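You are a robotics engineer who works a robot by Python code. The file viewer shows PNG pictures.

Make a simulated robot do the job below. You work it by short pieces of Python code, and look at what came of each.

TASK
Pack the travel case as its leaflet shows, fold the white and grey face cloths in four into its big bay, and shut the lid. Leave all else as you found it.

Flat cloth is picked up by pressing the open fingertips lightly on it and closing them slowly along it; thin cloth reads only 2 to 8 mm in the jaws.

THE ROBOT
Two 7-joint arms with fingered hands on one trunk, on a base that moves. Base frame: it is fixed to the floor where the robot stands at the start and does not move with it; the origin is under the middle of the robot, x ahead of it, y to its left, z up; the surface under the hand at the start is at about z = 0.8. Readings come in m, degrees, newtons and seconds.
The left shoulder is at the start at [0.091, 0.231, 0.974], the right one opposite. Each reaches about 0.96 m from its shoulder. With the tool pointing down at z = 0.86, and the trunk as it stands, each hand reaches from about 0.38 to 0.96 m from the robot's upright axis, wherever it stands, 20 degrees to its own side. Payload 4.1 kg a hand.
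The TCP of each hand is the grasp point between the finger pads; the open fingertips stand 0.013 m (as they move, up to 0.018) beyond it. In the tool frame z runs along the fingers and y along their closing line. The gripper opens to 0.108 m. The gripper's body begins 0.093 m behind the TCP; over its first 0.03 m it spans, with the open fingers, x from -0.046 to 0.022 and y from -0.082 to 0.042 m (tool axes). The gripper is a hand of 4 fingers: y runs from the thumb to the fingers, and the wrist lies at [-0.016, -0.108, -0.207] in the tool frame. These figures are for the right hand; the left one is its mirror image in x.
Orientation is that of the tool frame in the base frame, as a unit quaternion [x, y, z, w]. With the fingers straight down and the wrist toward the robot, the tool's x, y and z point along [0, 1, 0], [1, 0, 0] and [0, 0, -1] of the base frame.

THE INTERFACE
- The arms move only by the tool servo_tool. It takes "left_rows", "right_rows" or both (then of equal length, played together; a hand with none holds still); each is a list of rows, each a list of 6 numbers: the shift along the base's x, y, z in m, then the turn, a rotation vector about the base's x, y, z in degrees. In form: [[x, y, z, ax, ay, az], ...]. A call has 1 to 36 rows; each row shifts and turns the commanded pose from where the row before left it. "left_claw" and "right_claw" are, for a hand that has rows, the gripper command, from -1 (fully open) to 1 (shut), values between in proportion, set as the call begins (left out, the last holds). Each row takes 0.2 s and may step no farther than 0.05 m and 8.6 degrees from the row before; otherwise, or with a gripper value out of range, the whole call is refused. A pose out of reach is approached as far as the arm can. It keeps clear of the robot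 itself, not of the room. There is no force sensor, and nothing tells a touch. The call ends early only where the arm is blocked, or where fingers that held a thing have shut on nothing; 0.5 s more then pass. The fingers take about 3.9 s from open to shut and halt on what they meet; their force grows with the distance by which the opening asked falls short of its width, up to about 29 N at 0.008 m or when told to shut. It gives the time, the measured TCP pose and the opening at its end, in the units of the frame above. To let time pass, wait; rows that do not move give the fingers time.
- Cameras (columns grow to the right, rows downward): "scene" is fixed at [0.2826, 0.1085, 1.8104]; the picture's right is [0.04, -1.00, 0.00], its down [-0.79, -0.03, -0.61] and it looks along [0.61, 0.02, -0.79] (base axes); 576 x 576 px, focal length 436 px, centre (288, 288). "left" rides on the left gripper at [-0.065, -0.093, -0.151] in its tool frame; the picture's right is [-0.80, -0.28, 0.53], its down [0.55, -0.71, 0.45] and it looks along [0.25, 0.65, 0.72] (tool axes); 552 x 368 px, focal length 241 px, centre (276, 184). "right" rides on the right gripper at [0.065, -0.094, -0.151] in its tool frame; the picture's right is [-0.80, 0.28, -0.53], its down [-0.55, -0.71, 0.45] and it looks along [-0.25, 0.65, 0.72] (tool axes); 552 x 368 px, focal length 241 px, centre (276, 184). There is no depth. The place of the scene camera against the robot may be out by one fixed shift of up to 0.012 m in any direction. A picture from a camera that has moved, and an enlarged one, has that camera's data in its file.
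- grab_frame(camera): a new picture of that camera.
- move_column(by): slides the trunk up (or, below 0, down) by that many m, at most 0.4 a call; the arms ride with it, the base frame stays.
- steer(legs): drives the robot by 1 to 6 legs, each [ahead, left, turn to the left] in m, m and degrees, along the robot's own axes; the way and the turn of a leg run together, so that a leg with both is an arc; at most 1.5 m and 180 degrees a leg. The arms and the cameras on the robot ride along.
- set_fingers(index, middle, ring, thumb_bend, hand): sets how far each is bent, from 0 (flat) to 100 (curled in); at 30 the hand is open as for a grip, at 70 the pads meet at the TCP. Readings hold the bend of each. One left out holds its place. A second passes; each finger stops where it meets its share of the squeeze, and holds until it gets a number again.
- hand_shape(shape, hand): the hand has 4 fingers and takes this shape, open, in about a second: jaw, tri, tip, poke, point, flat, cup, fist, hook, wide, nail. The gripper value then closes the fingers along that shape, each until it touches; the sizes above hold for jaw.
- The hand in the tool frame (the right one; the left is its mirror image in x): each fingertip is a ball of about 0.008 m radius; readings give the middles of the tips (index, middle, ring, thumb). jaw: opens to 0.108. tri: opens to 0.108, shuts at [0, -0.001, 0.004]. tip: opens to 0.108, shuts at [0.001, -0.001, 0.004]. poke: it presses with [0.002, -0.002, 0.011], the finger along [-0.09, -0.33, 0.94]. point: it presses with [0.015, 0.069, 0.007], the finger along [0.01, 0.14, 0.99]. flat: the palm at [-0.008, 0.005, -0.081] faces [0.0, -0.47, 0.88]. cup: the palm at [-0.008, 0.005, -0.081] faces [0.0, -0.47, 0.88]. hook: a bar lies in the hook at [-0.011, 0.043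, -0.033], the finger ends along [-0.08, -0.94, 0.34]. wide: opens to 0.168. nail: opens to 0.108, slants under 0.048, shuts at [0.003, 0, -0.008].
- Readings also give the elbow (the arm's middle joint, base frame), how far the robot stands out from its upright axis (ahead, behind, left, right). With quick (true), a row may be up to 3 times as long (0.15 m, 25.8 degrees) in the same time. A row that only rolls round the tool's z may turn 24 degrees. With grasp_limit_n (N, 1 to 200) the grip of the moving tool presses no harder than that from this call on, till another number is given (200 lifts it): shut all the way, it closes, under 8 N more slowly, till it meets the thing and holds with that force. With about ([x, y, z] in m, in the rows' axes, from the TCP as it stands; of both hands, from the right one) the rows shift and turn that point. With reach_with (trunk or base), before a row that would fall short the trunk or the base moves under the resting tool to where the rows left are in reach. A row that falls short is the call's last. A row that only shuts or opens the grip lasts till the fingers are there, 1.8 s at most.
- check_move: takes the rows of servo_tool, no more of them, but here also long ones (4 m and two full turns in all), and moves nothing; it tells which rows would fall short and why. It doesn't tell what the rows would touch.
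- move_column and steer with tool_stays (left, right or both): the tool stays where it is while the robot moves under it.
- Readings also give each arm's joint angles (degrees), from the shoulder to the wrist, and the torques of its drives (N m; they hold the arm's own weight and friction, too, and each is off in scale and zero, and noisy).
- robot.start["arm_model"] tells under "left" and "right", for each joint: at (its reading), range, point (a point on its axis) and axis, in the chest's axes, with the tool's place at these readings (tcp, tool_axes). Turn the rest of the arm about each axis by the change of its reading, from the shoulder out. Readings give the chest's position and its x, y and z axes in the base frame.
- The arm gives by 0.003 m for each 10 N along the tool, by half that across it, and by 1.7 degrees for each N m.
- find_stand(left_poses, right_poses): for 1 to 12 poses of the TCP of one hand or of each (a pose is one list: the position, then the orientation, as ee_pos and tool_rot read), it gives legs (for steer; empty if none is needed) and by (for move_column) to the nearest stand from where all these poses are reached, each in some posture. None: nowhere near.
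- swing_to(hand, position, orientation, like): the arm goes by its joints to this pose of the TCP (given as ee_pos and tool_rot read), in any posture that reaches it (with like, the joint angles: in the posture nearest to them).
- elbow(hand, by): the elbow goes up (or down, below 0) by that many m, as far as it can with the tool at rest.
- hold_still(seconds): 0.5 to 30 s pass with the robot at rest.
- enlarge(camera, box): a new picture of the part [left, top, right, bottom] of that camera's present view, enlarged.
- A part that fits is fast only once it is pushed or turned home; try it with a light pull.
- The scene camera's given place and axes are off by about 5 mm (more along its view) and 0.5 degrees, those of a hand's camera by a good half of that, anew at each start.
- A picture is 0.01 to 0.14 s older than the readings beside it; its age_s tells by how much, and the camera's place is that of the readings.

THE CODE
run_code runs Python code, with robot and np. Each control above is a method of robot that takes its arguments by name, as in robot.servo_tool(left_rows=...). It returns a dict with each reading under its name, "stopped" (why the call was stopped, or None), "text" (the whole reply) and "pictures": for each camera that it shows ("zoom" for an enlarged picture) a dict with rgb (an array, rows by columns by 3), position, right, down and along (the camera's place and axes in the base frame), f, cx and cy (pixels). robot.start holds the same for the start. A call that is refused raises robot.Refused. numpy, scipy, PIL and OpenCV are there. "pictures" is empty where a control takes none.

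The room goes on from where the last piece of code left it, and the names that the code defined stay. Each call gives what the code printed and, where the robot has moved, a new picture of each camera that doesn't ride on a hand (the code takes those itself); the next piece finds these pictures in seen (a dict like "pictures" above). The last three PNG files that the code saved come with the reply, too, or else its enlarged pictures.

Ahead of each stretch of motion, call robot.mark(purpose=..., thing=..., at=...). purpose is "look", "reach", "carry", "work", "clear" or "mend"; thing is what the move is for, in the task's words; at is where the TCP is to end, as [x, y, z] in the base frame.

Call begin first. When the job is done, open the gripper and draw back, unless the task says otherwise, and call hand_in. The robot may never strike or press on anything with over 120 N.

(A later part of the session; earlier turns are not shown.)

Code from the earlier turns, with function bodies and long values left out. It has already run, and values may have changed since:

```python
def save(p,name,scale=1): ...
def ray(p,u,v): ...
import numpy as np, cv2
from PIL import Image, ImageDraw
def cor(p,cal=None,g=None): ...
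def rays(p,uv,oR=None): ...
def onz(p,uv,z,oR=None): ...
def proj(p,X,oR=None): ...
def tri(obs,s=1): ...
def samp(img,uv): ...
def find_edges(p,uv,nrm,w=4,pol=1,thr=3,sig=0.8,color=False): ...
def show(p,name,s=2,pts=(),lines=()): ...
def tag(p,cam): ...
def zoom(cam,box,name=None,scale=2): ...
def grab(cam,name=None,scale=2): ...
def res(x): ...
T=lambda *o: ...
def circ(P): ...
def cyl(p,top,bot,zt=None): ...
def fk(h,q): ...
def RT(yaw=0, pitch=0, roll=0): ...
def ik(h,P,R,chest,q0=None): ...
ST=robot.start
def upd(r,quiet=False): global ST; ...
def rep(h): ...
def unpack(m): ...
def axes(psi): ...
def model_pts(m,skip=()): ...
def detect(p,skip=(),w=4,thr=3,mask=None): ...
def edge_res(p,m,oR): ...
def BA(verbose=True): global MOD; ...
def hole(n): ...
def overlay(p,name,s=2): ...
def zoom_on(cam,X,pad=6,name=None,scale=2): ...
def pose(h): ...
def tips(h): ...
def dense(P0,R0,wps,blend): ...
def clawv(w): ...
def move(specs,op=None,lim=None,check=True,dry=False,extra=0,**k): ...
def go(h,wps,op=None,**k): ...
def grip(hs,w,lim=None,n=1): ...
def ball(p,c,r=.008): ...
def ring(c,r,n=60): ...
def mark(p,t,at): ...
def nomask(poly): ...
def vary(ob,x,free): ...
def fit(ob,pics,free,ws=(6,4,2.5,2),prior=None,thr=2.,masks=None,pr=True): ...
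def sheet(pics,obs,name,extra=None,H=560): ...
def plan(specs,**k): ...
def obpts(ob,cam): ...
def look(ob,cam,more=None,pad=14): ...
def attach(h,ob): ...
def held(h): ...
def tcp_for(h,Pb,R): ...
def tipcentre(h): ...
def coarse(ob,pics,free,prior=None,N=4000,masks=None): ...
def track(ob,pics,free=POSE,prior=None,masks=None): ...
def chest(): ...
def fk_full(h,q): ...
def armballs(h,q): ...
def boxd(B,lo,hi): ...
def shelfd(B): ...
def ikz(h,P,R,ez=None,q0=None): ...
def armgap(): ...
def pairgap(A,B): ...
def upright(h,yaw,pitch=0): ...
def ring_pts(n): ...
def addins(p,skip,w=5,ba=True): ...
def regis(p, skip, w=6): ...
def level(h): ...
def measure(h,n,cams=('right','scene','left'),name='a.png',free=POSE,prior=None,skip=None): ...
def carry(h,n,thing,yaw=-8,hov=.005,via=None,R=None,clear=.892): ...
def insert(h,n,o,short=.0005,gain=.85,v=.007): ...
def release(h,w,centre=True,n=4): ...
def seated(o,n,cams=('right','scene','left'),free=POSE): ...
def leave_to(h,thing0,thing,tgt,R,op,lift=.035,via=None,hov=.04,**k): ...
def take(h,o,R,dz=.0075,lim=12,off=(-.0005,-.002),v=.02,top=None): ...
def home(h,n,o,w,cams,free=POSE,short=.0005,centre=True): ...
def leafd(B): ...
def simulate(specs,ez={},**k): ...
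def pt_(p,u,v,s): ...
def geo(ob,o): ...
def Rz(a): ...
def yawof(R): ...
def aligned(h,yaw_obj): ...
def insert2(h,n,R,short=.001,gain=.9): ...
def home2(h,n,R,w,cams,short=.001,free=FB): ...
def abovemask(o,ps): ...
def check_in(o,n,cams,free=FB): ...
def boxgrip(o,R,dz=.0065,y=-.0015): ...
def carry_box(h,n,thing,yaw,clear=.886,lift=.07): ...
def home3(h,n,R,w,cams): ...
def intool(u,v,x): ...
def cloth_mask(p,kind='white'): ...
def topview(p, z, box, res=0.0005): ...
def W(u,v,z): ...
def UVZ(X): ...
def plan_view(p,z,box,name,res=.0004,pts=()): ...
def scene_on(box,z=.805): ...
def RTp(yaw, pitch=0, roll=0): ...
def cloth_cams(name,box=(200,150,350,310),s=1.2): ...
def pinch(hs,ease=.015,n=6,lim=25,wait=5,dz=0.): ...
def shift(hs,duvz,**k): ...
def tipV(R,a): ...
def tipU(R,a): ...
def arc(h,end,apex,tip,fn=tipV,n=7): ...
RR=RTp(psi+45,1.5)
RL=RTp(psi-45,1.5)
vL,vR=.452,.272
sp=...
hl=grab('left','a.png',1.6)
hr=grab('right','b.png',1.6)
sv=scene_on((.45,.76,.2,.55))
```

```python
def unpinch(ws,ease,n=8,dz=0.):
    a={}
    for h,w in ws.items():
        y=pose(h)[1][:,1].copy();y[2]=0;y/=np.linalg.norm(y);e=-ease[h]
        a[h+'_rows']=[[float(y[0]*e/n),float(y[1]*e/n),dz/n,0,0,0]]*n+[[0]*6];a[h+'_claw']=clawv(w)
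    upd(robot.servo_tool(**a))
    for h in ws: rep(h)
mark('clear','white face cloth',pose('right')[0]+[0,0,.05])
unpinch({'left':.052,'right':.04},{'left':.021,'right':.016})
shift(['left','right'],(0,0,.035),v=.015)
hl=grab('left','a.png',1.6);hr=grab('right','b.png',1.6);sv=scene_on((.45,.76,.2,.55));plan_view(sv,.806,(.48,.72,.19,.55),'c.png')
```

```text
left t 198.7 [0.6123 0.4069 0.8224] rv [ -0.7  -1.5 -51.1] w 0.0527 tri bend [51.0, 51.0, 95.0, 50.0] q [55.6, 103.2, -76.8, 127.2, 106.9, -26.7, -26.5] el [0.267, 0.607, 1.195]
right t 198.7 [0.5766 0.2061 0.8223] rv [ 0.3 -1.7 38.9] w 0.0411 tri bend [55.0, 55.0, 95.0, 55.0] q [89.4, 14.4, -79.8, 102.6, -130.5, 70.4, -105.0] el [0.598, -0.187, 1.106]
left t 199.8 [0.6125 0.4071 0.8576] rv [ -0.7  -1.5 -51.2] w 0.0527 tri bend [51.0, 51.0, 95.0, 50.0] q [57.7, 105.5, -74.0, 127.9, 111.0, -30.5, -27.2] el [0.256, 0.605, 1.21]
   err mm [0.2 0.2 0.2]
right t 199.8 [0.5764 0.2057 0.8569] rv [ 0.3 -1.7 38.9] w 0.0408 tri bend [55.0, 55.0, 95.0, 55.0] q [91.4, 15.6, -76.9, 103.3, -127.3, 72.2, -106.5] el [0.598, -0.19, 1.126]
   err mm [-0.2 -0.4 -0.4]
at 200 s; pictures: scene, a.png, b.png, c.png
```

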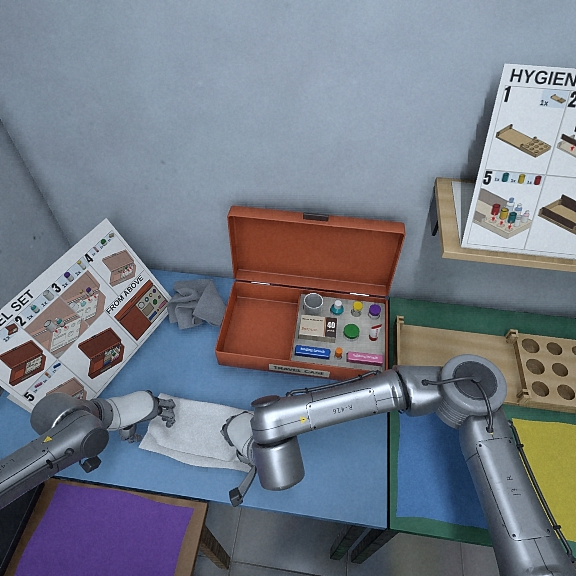

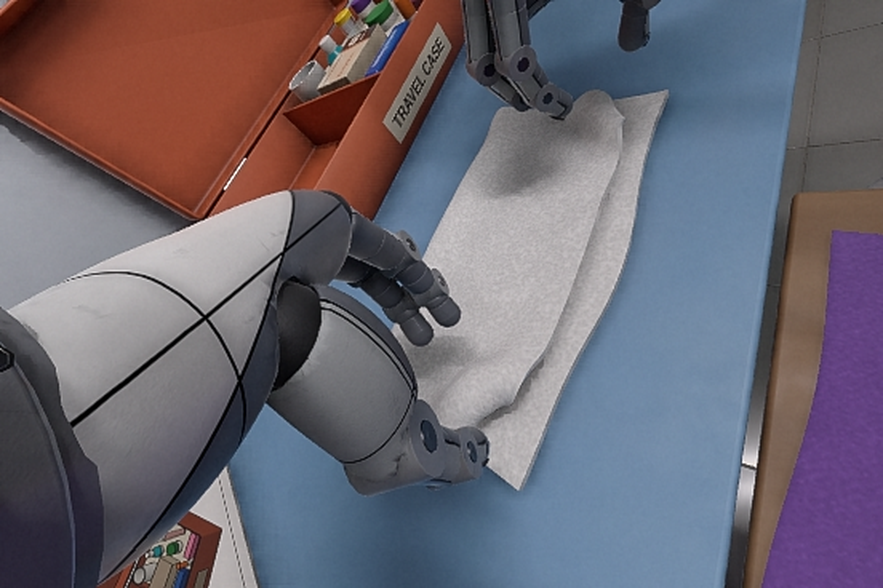

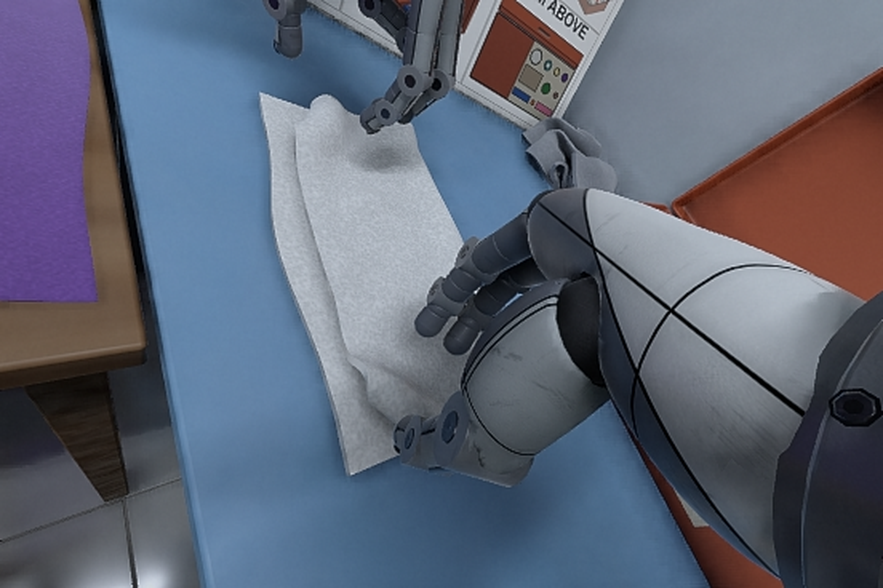

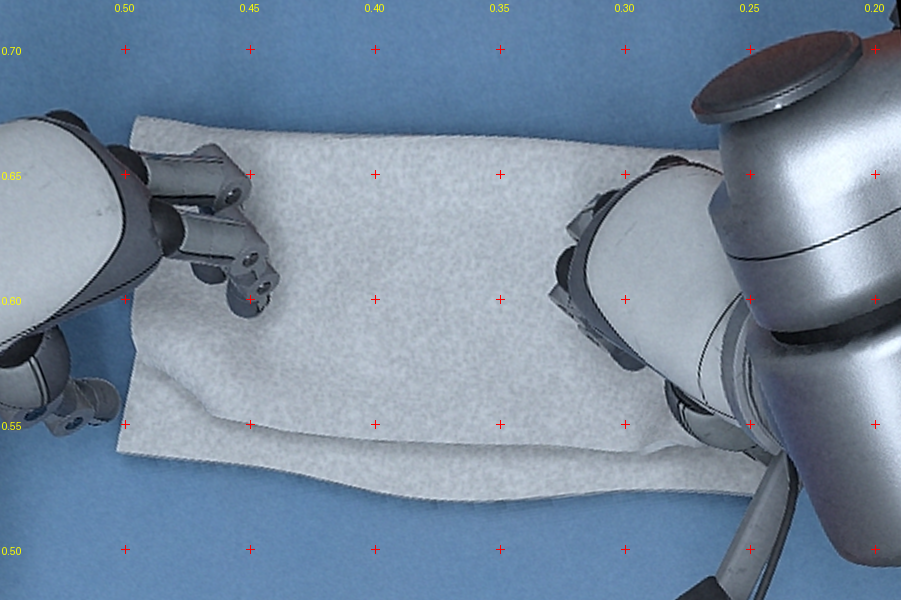

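```python
cl=np.array([W(u,v,.81) for u in(.53,.61) for v in (.44,.52)]);cr=np.array([W(u,v,.81) for u in(.515,.6) for v in (.225,.31)])
def pair(ps,name,s=1.3):
    im=Image.fromarray(np.concatenate([np.asarray(p['rgb'])[:368,:552] if p['rgb'].shape[0]==368 else cv2.resize(np.asarray(p['rgb']).astype('uint8'),(368,368),interpolation=cv2.INTER_AREA) for p in ps],1).astype('uint8'));im.resize((int(im.width*s),int(im.height*s)),Image.LANCZOS).save(name)
pair([zoom_on('left',cl,2),zoom_on('right',cl,2)],'a.png');pair([zoom_on('left',cr,2),zoom_on('right',cr,2)],'b.png');zoom_on('scene',cl,4,name='c.png',scale=1.2)
```

```text
at 200 s; pictures: a.png, b.png, c.png
```

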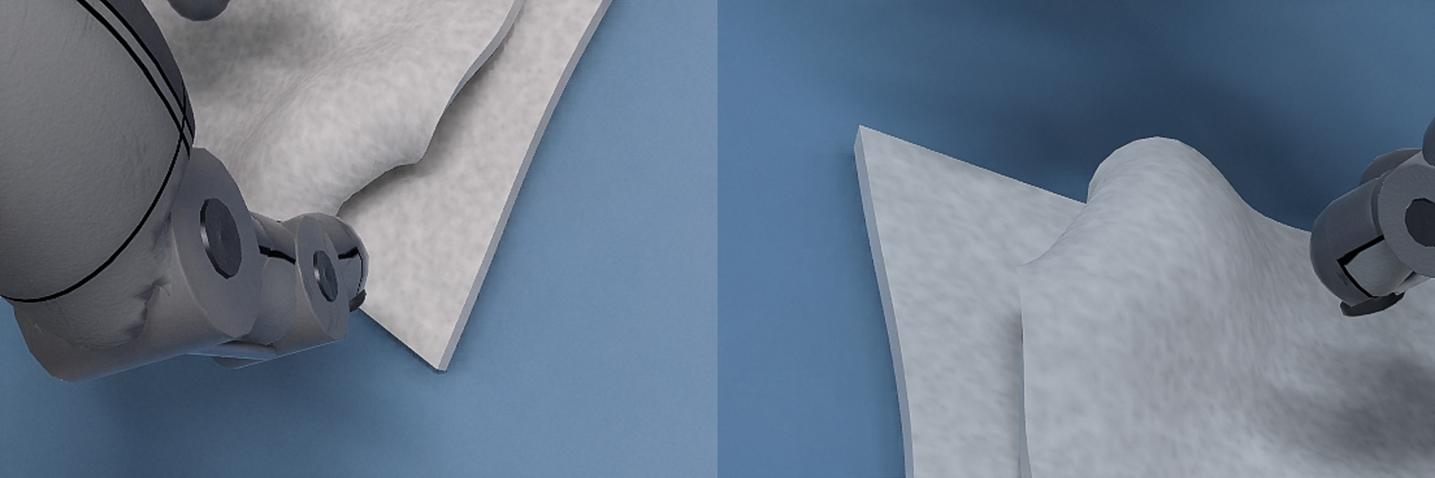

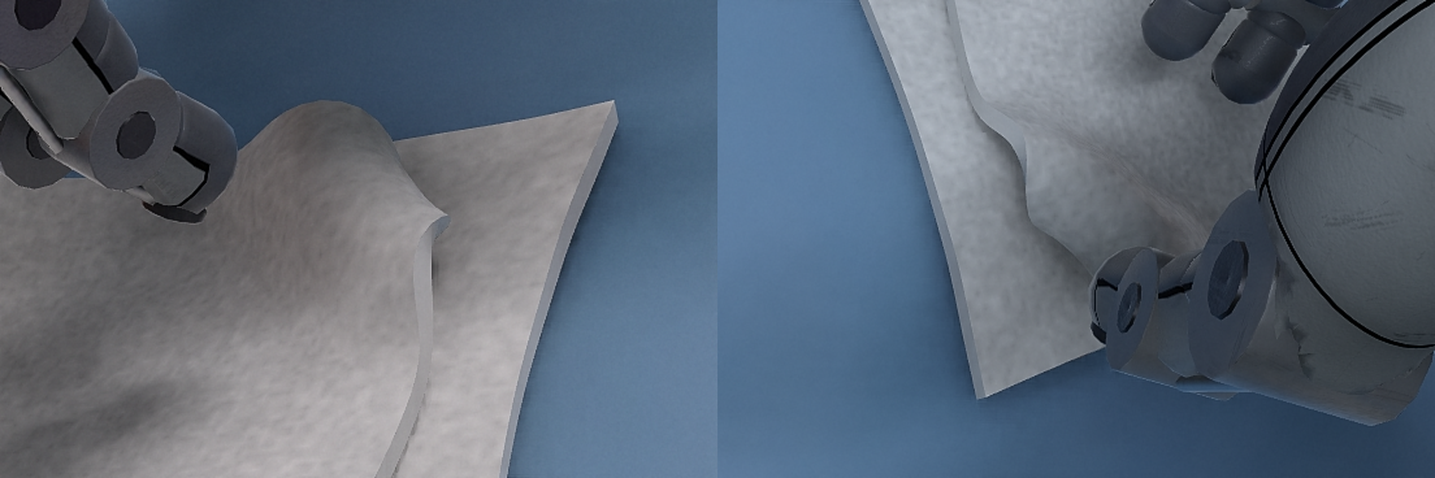

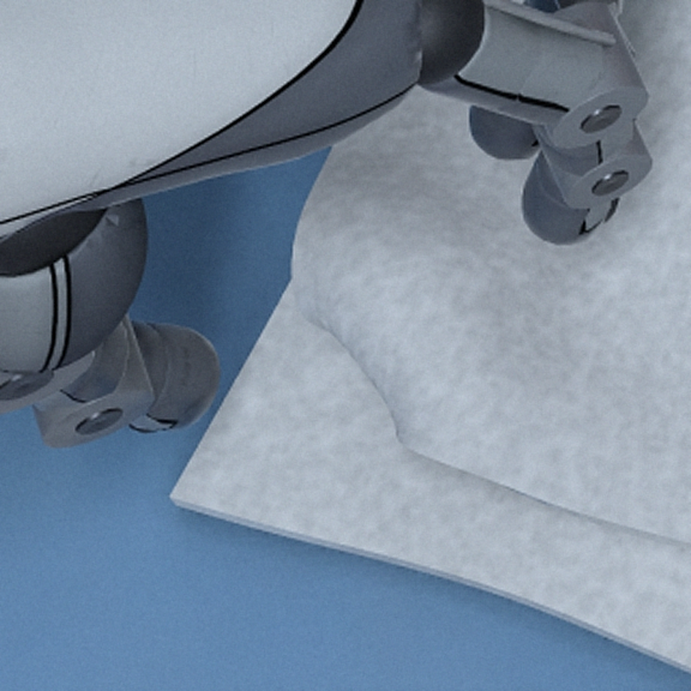

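```python
A1,A2,A3=zoom_on('left',cl,2),zoom_on('right',cl,2),zoom_on('scene',cl,4);B1,B2=zoom_on('left',cr,2),zoom_on('right',cr,2)
def T3(*o):
    X,e=tri([(p,u/s,v/s) for p,u,v,s in o]);print(UVZ(X),e);return UVZ(X)
print('L bottom corner');T3((A1,443,370,1.3),(A2,143,126,1.3),(A3,171,497,1.2))
print('L hump start');T3((A1,415,163,1.3),(A2,303,265,1.3),(A3,400,440,1.2))
print('L hump top');T3((A2,438,140,1.3),(A3,300,245,1.2))
print('R bottom corner');T3((B1,614,101,1.3),(B2,262,398,1.3))
print('R hump start');T3((B1,442,213,1.3),(B2,312,215,1.3))
for z in (.815,.82,.825): print(UVZ(onz(B1,np.array([325,102])/1.3,z)))
```

```text
L bottom corner
[0.5397 0.5043 0.8048] [1.1, 0.6, 0.8]
L hump start
[0.5533 0.4666 0.8145] [1.4, 0.9, 2.1]
L hump top
[0.5788 0.4888 0.8269] [0.6, 0.6]
R bottom corner
[0.521  0.237  0.8047] [0.4, 0.4]
R hump start
[0.5396 0.2674 0.8141] [0.6, 0.6]
[0.5675 0.2337 0.815 ]
[0.5646 0.2404 0.82  ]
[0.5616 0.2471 0.825 ]
at 200 s; pictures: 753_zoom.png, 755_zoom.png, 757_zoom.png
```

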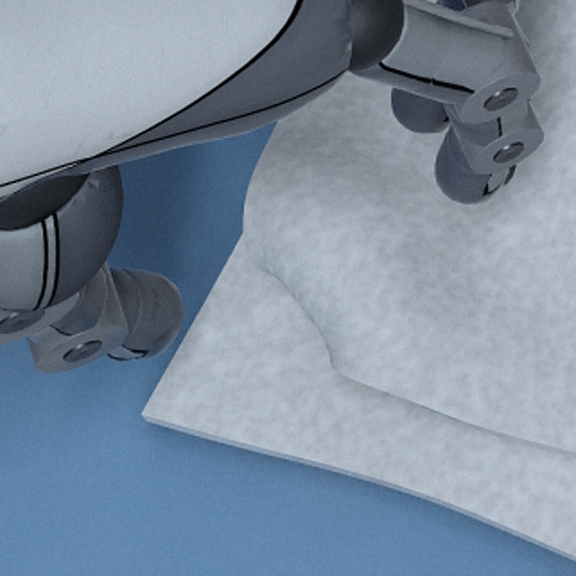

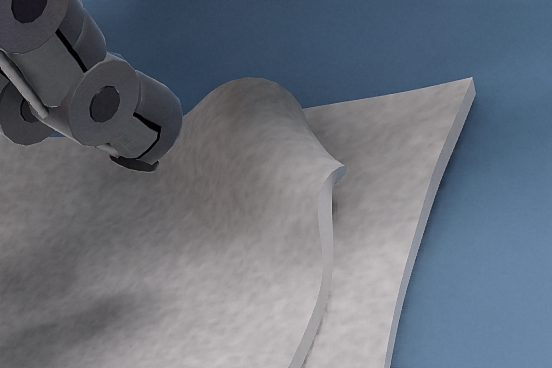

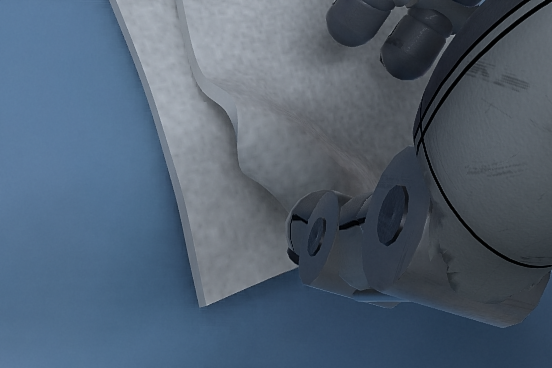

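```python
mark('mend','white face cloth',W(.557,.26,.8215))
move({'left':[(W(.576,.473,.845),RL),(W(.576,.473,.8225),RL)],'right':[(W(.559,.262,.845),RR),(W(.559,.262,.8215),RR)]},v=.012,blend=.008)
pinch(['left','right'],ease=0.0,n=4,lim=14,wait=7)
shift(['left','right'],(-.006,0,.02),v=.01)
for h in('left','right'): print(ST[h+'_fingertips'])
pair([zoom_on('left',cl,12),zoom_on('right',cl,12)],'a.png');pair([zoom_on('left',cr,12),zoom_on('right',cr,12)],'b.png');sv=scene_on((.45,.76,.2,.55));plan_view(sv,.806,(.48,.72,.19,.55),'c.png')
```

```text
left t 201.3 [0.6216 0.4109 0.823 ] rv [ -0.8  -1.4 -50.7] w 0.0527 tri bend [51.0, 51.0, 95.0, 50.0] q [54.8, 102.0, -75.6, 125.3, 107.6, -27.4, -27.0] el [0.273, 0.607, 1.193]
   err mm [-0.1 -0.2  0.5]
right t 201.3 [0.5834 0.2031 0.8215] rv [ 0.4 -1.1 38.9] w 0.0408 tri bend [55.0, 55.0, 95.0, 55.0] q [88.5, 15.0, -79.6, 101.7, -130.1, 69.5, -106.6] el [0.598, -0.193, 1.105]
   err mm [0.4 0.1 0. ]
left t 206.8 [0.6218 0.4108 0.8234] rv [ -0.6  -1.3 -50.6] w 0.0 tri bend [68.0, 70.0, 100.0, 70.0] q [54.9, 102.0, -75.7, 125.4, 106.7, -27.5, -26.1] el [0.273, 0.607, 1.193]
   uvz [0.5761 0.4727 0.8234] [[-0.0103, 0.0029, 0.0043], [0.0068, 0.003, 0.0072], [0.0275, -0.0051, -0.0722], [-0.0006, -0.0134, 0.005]]
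right t 206.8 [0.5835 0.2035 0.8217] rv [ 0.5 -1.  38.9] w 0.0 tri bend [69.0, 71.0, 100.0, 70.0] q [88.5, 15.0, -79.6, 101.6, -130.1, 69.4, -106.7] el [0.598, -0.192, 1.104]
   uvz [0.5594 0.2626 0.8217] [[0.0109, 0.0028, 0.0043], [-0.0119, 0.0033, 0.0044], [-0.0279, -0.0043, -0.0711], [0.0001, -0.0137, 0.0043]]
left t 208.1 [0.6162 0.411  0.8425] rv [ -0.6  -1.3 -50.5] w 0.0 tri bend [68.0, 70.0, 100.0, 70.0] q [55.9, 104.2, -74.2, 126.9, 108.8, -29.2, -26.3] el [0.262, 0.606, 1.203]
   err mm [ 0.4 -0.4 -0.9]
right t 208.1 [0.5773 0.2038 0.842 ] rv [ 0.4 -1.1 38.9] w 0.0 tri bend [69.0, 71.0, 100.0, 70.0] q [90.3, 15.5, -78.2, 102.9, -128.2, 71.0, -106.3] el [0.5979, -0.191, 1.118]
   err mm [-0.2 -0.3  0.3]
[[-0.009, 0.0036, 0.0041], [0.0068, 0.003, 0.0072], [0.0275, -0.0051, -0.0722], [-0.0006, -0.0134, 0.005]]
[[0.0109, 0.0028, 0.0043], [-0.0119, 0.0033, 0.0044], [-0.0279, -0.0043, -0.0711], [0.0001, -0.0137, 0.0043]]
at 208 s; pictures: scene, a.png, b.png, c.png
```

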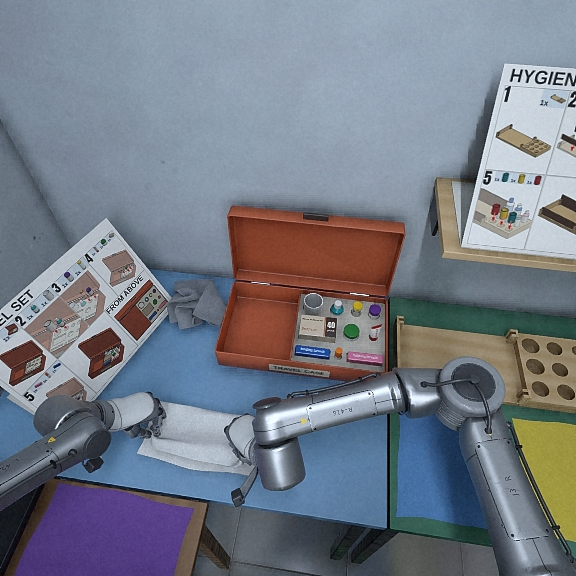

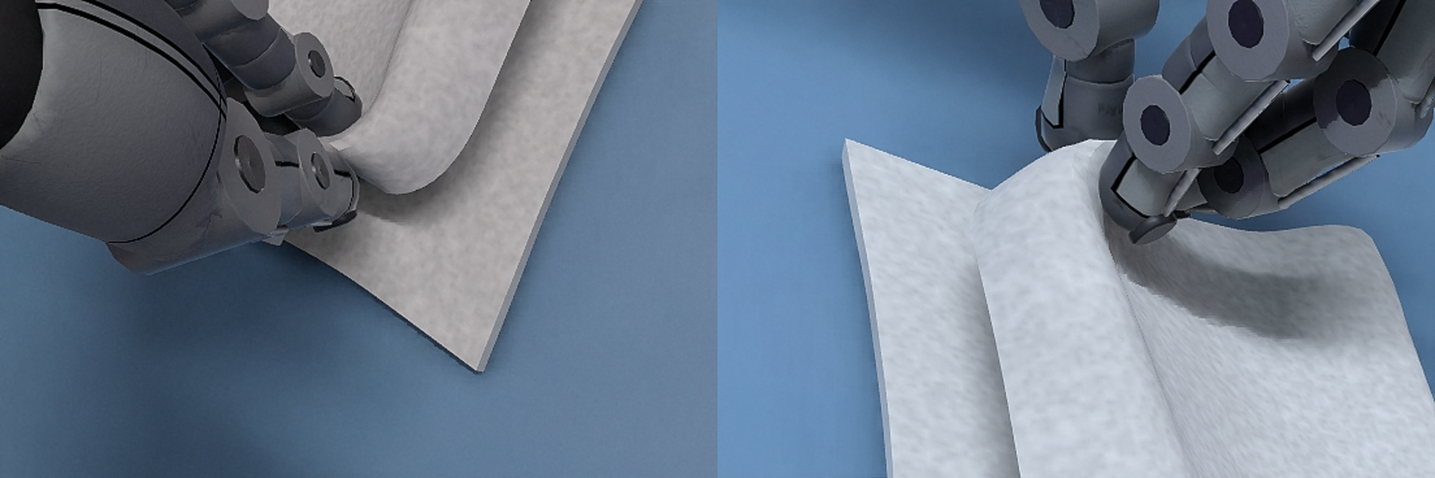

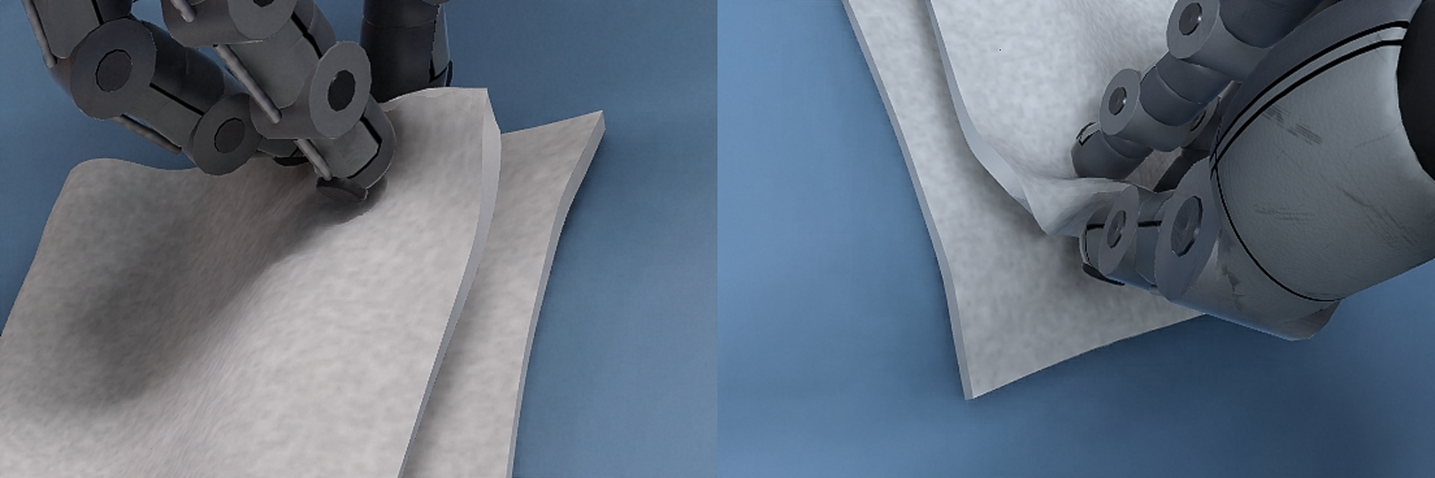

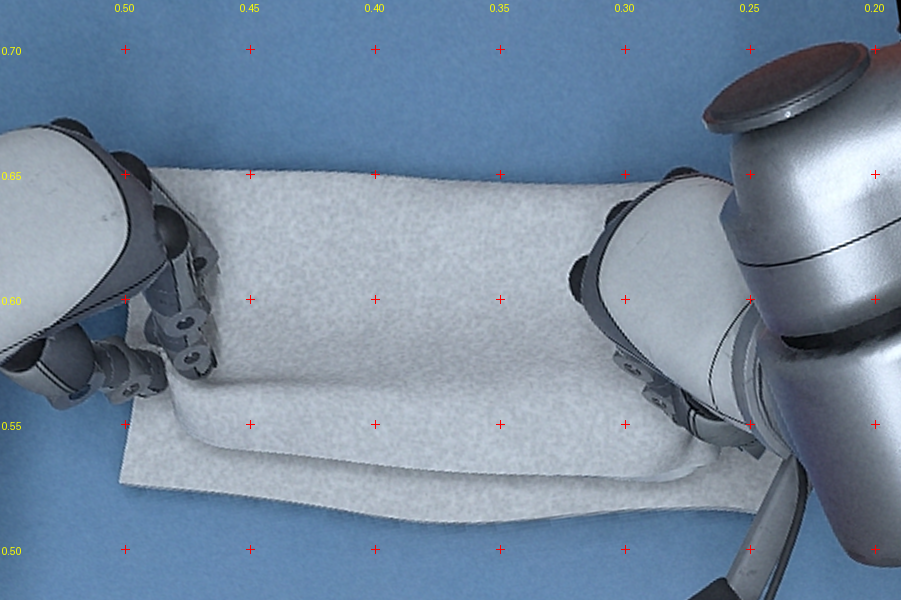

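```python
P,_=pose('left');bx=lambda P:np.array([P+[a,b,c] for a in(-.02,.02) for b in(-.02,.02) for c in(-.035,.01)])
pair([zoom_on('left',bx(P),0),zoom_on('scene',bx(P),2)],'a.png',1.5);P,_=pose('right');pair([zoom_on('right',bx(P),0),zoom_on('left',bx(P),0)],'b.png',1.3)
```

```text
at 208 s; pictures: a.png, b.png
```

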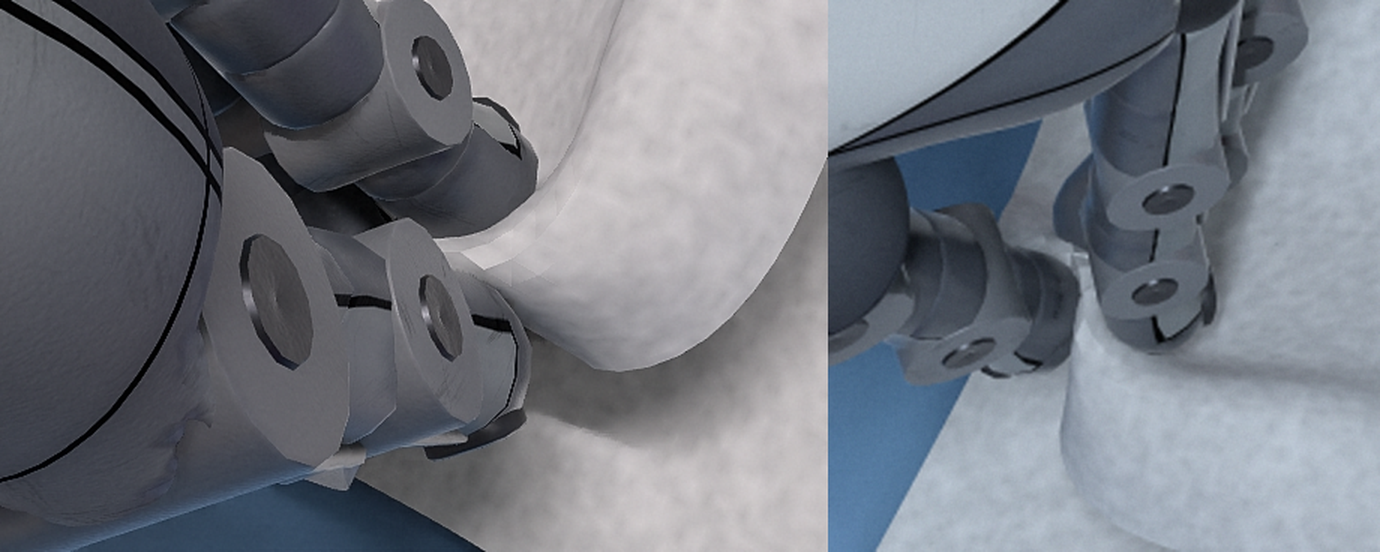

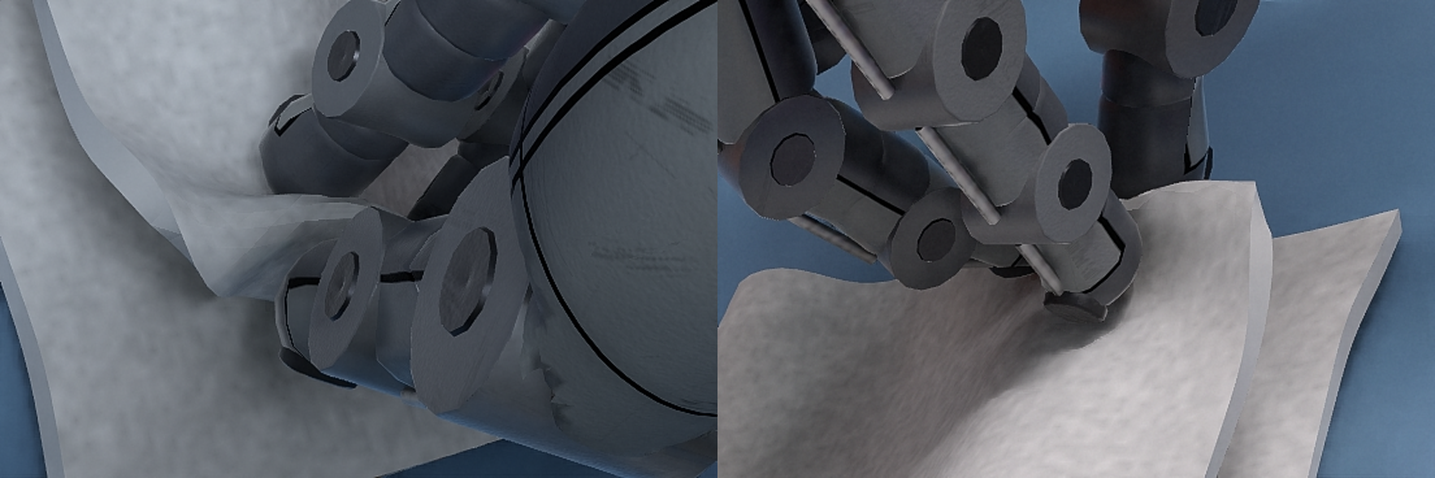

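```python
shift(['left','right'],(.001,0,.011),v=.01)
unpinch({'left':.035,'right':.035},{'left':0.,'right':0.},n=6)
pair([zoom_on('left',cl,12),zoom_on('right',cl,12)],'a.png');pair([zoom_on('left',cr,12),zoom_on('right',cr,12)],'b.png');sv=scene_on((.45,.76,.2,.55));plan_view(sv,.806,(.48,.72,.19,.55),'c.png')
```

```text
left t 209.0 [0.6172 0.4113 0.8535] rv [ -0.6  -1.3 -50.5] w 0.0 tri bend [68.0, 70.0, 100.0, 70.0] q [56.6, 104.8, -73.3, 126.9, 110.2, -30.6, -26.6] el [0.259, 0.605, 1.207]
   err mm [0.  0.4 0. ]
right t 209.0 [0.5785 0.2038 0.8527] rv [ 0.5 -1.  38.9] w 0.0 tri bend [69.0, 71.0, 100.0, 70.0] q [91.2, 15.9, -77.4, 102.9, -126.9, 71.2, -106.8] el [0.5979, -0.193, 1.125]
   err mm [ 0.2  0.1 -0.3]
left t 211.2 [0.6173 0.4115 0.8535] rv [ -0.4  -1.3 -50.6] w 0.036 tri bend [57.0, 57.0, 95.0, 56.0] q [56.6, 104.8, -73.3, 126.8, 110.3, -30.6, -26.7] el [0.259, 0.605, 1.207]
right t 211.2 [0.5784 0.2037 0.8527] rv [ 0.4 -1.1 38.9] w 0.0357 tri bend [57.0, 57.0, 95.0, 56.0] q [91.2, 15.9, -77.5, 103.0, -126.9, 71.3, -106.8] el [0.598, -0.192, 1.125]
at 211 s; pictures: scene, a.png, b.png, c.png
```

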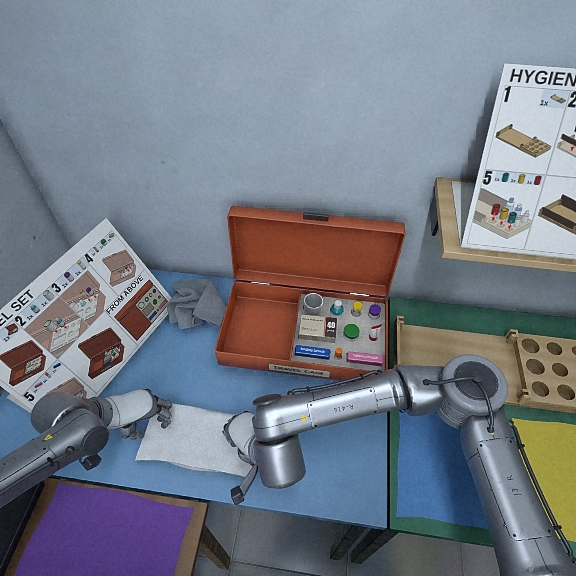

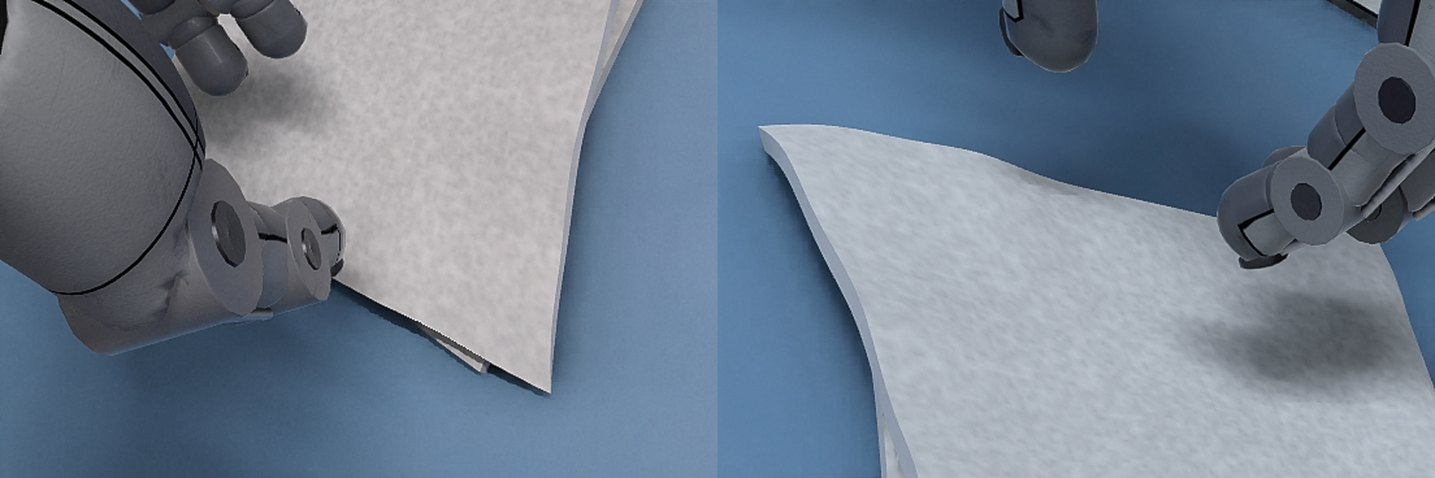

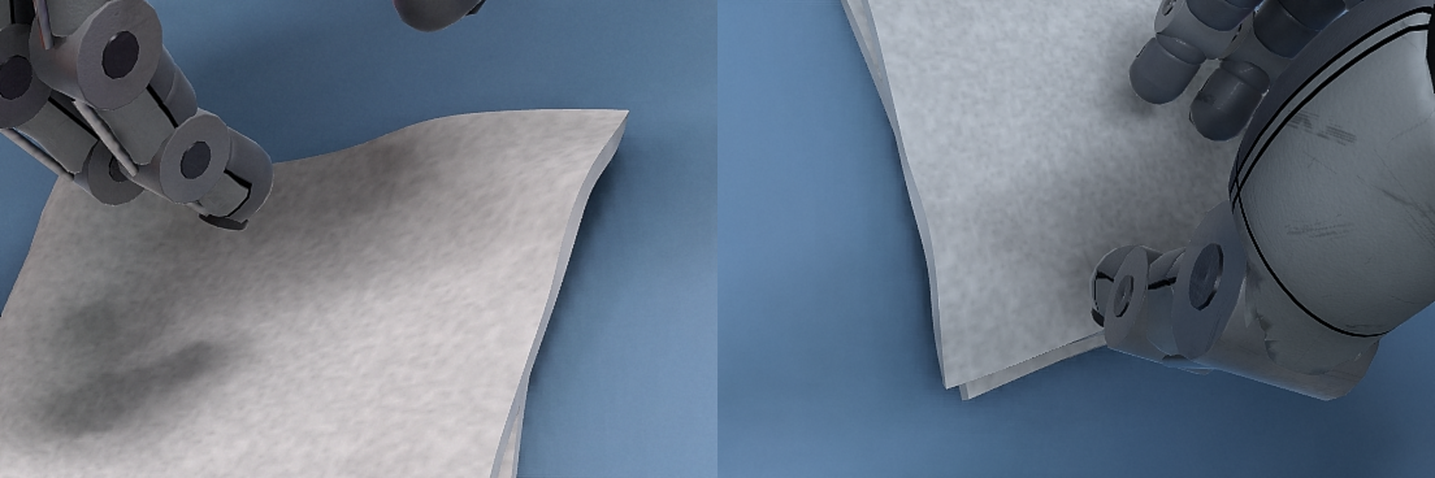

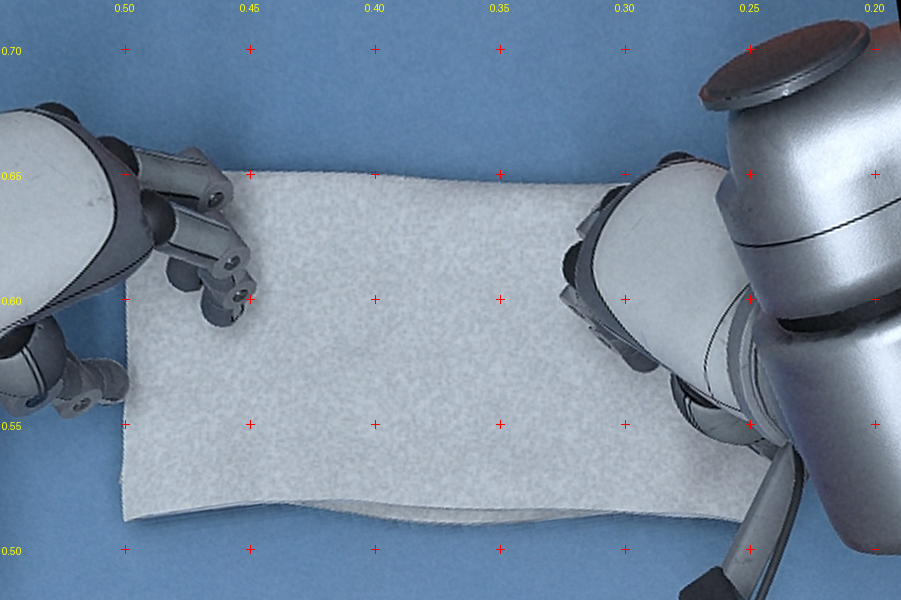

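```python
import inspect
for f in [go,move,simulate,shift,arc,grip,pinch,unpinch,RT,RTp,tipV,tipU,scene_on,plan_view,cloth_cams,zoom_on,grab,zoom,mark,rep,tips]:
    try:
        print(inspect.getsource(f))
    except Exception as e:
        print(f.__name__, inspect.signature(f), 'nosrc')
p=grab('scene','a.png',2)
rep('left');rep('right')
```

```text
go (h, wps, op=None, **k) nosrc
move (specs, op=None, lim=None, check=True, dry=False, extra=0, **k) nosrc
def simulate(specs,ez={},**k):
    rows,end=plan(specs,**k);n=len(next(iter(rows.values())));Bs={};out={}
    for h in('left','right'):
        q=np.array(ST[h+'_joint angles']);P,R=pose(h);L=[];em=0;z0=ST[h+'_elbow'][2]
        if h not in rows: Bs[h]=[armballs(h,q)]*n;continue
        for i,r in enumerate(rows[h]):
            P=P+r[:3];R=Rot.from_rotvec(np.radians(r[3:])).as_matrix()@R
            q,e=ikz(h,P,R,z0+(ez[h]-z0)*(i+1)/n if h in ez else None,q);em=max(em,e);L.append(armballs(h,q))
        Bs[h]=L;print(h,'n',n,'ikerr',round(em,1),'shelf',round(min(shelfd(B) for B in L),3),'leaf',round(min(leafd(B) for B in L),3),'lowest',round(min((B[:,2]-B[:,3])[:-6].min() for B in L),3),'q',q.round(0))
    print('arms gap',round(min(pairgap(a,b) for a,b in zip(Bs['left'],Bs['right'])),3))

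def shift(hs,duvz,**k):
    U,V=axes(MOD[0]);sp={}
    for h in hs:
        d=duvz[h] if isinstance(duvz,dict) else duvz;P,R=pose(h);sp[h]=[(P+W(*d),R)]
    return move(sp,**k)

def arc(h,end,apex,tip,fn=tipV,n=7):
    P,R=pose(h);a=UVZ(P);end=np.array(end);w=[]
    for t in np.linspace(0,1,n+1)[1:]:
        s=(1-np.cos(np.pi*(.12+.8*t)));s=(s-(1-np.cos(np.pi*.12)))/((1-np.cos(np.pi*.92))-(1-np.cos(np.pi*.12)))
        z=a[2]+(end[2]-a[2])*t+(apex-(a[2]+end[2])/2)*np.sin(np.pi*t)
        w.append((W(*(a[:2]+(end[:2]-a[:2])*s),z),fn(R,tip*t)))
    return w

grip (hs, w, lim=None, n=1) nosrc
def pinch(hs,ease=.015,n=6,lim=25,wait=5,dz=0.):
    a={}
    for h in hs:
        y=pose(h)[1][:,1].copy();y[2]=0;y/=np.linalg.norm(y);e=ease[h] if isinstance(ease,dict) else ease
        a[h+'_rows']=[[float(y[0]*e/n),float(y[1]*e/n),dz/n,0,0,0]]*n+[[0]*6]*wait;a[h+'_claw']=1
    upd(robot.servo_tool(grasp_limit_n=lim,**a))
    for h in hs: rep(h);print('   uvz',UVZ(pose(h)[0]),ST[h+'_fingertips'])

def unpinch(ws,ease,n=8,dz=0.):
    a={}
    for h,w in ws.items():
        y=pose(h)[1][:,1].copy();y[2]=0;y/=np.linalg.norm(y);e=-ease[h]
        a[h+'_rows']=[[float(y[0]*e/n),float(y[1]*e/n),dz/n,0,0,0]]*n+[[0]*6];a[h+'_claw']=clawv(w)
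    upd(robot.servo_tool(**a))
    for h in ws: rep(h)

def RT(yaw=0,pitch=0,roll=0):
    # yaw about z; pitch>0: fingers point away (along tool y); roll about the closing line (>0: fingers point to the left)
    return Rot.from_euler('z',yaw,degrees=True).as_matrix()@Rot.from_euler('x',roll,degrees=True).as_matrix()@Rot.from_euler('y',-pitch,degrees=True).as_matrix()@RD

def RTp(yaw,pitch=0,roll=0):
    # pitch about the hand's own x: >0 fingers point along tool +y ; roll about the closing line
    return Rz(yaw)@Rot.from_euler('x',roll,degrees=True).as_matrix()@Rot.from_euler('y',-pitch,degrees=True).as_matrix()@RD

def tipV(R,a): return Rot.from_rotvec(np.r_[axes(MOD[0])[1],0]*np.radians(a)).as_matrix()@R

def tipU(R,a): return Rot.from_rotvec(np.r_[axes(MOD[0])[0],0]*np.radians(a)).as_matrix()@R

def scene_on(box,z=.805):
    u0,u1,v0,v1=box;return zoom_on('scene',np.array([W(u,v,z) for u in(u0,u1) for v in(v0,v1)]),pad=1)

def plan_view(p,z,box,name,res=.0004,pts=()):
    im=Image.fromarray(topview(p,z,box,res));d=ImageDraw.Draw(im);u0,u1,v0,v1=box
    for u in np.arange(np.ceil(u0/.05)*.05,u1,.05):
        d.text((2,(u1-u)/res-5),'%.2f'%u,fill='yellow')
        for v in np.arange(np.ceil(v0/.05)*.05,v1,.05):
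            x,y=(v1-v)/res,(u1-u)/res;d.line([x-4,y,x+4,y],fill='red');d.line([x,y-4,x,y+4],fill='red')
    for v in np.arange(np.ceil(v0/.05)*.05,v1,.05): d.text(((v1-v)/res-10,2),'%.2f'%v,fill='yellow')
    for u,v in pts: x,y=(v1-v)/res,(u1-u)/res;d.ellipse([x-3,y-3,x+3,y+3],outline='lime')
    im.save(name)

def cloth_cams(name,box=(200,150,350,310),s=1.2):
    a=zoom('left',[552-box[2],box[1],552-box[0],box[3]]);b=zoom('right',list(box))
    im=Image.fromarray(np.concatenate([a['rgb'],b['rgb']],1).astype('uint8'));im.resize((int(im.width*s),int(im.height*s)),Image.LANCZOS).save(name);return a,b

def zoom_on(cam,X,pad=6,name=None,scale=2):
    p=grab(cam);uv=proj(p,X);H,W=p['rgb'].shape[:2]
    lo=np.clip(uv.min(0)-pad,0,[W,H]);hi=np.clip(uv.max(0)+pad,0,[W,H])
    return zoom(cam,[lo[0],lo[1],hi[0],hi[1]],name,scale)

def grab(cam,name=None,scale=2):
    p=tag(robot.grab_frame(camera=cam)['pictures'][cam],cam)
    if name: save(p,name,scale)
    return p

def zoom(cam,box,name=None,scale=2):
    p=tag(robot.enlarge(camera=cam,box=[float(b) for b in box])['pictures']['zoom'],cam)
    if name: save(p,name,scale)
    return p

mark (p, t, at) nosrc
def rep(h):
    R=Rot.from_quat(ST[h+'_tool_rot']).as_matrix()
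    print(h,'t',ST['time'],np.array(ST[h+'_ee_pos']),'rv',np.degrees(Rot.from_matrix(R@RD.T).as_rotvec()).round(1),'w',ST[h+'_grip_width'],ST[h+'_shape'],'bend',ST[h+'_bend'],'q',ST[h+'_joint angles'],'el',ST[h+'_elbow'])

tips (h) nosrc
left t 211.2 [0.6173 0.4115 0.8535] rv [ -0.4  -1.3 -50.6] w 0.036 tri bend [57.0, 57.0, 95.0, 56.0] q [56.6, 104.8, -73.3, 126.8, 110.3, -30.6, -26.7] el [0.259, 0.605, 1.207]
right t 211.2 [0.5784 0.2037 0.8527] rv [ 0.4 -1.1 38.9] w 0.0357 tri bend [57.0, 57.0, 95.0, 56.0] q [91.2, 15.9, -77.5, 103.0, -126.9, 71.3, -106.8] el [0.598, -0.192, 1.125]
at 211 s; pictures: a.png
```

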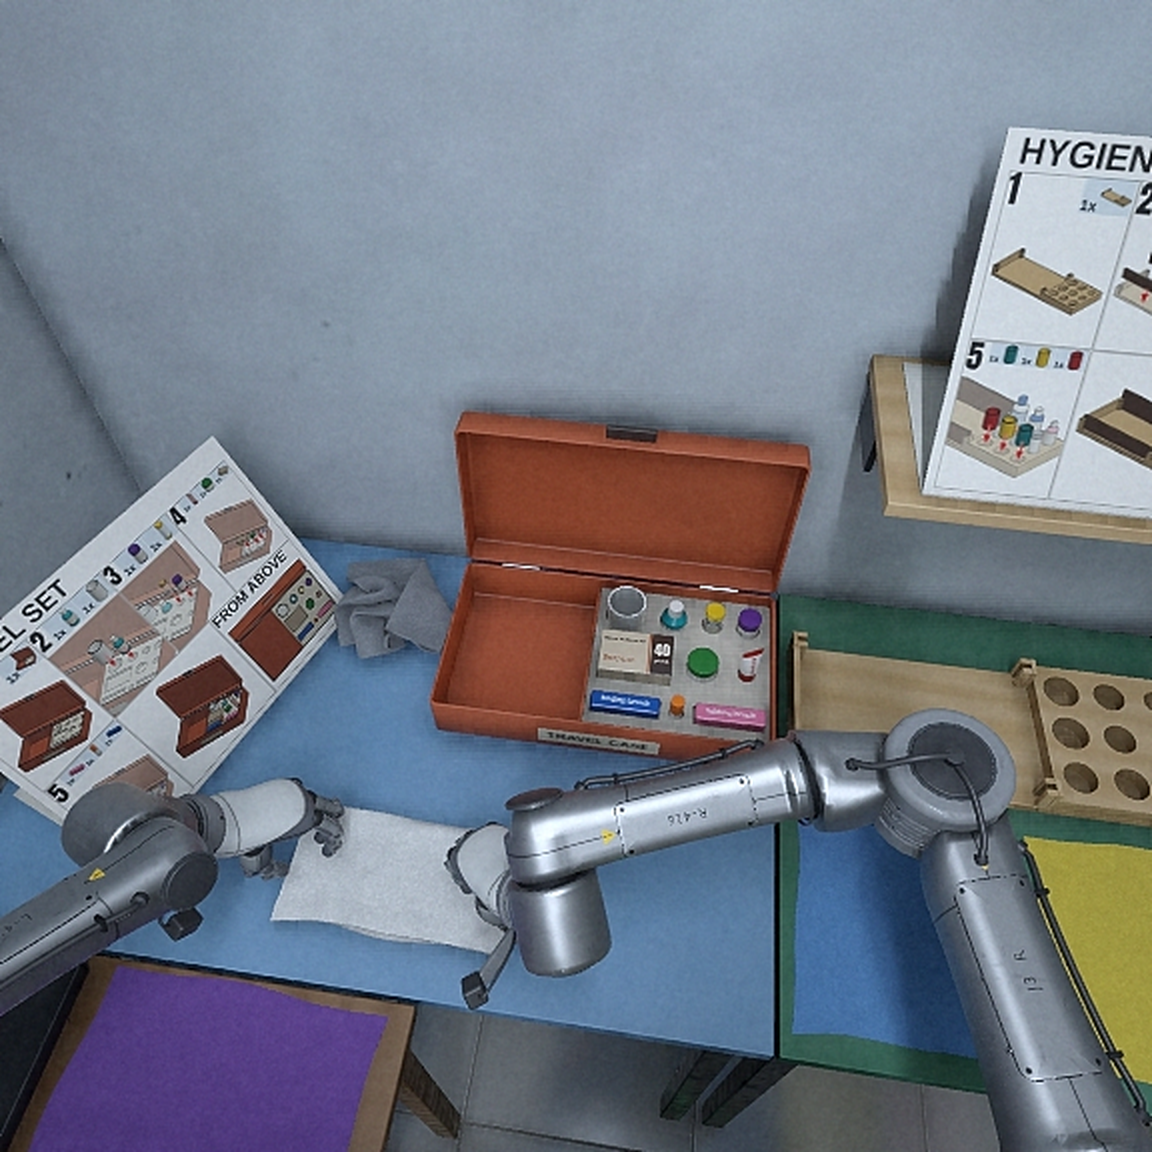

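```python
import time
pl=grab('left');pr=grab('right');ps=scene_on((.47,.70,.20,.54))
pair([pl,pr],'a.png',1.4)
plan_view(ps,.807,(.47,.70,.20,.54),'b.png')
a=topview(pl,.807,(.47,.70,.20,.54),.0005);b=topview(pr,.807,(.47,.70,.20,.54),.0005)
plan_view(pr,.807,(.47,.70,.20,.54),'c.png')
print(ST['left_fingertips'],ST['right_fingertips'])
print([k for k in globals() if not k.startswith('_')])
```

```text
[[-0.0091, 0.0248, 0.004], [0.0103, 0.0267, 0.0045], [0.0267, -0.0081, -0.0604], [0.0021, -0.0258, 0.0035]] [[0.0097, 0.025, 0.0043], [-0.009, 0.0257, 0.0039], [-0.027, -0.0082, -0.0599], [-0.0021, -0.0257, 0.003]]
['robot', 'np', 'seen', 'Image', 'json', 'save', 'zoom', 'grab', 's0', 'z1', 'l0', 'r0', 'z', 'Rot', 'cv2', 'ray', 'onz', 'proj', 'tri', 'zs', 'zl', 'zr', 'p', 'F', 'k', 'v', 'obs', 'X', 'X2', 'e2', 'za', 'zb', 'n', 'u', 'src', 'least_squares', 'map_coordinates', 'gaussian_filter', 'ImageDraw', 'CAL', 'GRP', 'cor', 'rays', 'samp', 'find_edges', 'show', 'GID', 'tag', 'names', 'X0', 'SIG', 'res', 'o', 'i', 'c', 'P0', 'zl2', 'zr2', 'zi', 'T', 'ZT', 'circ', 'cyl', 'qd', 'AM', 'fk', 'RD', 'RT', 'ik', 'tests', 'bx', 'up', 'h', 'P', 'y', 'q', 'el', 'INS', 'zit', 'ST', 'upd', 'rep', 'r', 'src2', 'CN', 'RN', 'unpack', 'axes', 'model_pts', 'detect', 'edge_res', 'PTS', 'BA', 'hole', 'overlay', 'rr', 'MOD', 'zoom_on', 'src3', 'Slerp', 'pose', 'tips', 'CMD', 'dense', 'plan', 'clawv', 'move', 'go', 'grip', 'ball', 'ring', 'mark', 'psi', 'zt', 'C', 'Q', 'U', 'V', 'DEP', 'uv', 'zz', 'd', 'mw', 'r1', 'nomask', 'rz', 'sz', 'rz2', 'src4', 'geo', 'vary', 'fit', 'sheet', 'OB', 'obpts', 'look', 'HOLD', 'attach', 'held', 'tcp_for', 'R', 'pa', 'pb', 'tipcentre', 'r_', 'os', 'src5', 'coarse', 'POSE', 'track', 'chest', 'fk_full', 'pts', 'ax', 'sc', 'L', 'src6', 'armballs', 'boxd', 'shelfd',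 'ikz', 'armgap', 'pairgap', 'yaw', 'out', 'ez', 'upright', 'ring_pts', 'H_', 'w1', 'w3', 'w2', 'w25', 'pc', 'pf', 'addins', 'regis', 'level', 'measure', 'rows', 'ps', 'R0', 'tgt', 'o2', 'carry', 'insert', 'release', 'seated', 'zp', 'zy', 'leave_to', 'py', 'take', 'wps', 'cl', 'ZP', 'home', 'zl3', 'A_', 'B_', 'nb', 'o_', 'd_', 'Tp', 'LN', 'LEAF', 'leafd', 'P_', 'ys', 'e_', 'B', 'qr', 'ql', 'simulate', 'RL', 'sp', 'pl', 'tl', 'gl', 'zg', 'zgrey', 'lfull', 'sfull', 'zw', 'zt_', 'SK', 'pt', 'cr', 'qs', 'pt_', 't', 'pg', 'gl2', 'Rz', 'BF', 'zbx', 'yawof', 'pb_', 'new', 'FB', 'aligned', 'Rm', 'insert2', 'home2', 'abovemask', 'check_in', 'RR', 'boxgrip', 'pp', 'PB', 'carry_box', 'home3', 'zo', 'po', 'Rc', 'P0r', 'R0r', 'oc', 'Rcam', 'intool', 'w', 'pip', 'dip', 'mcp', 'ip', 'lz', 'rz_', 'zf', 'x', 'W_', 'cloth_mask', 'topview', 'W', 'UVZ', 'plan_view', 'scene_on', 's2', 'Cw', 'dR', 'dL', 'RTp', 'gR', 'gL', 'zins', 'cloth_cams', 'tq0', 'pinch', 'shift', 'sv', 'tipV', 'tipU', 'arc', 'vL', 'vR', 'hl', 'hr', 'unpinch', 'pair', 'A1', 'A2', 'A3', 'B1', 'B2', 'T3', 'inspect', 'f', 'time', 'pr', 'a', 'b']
at 211 s; pictures: a.png, b.png, c.png
```

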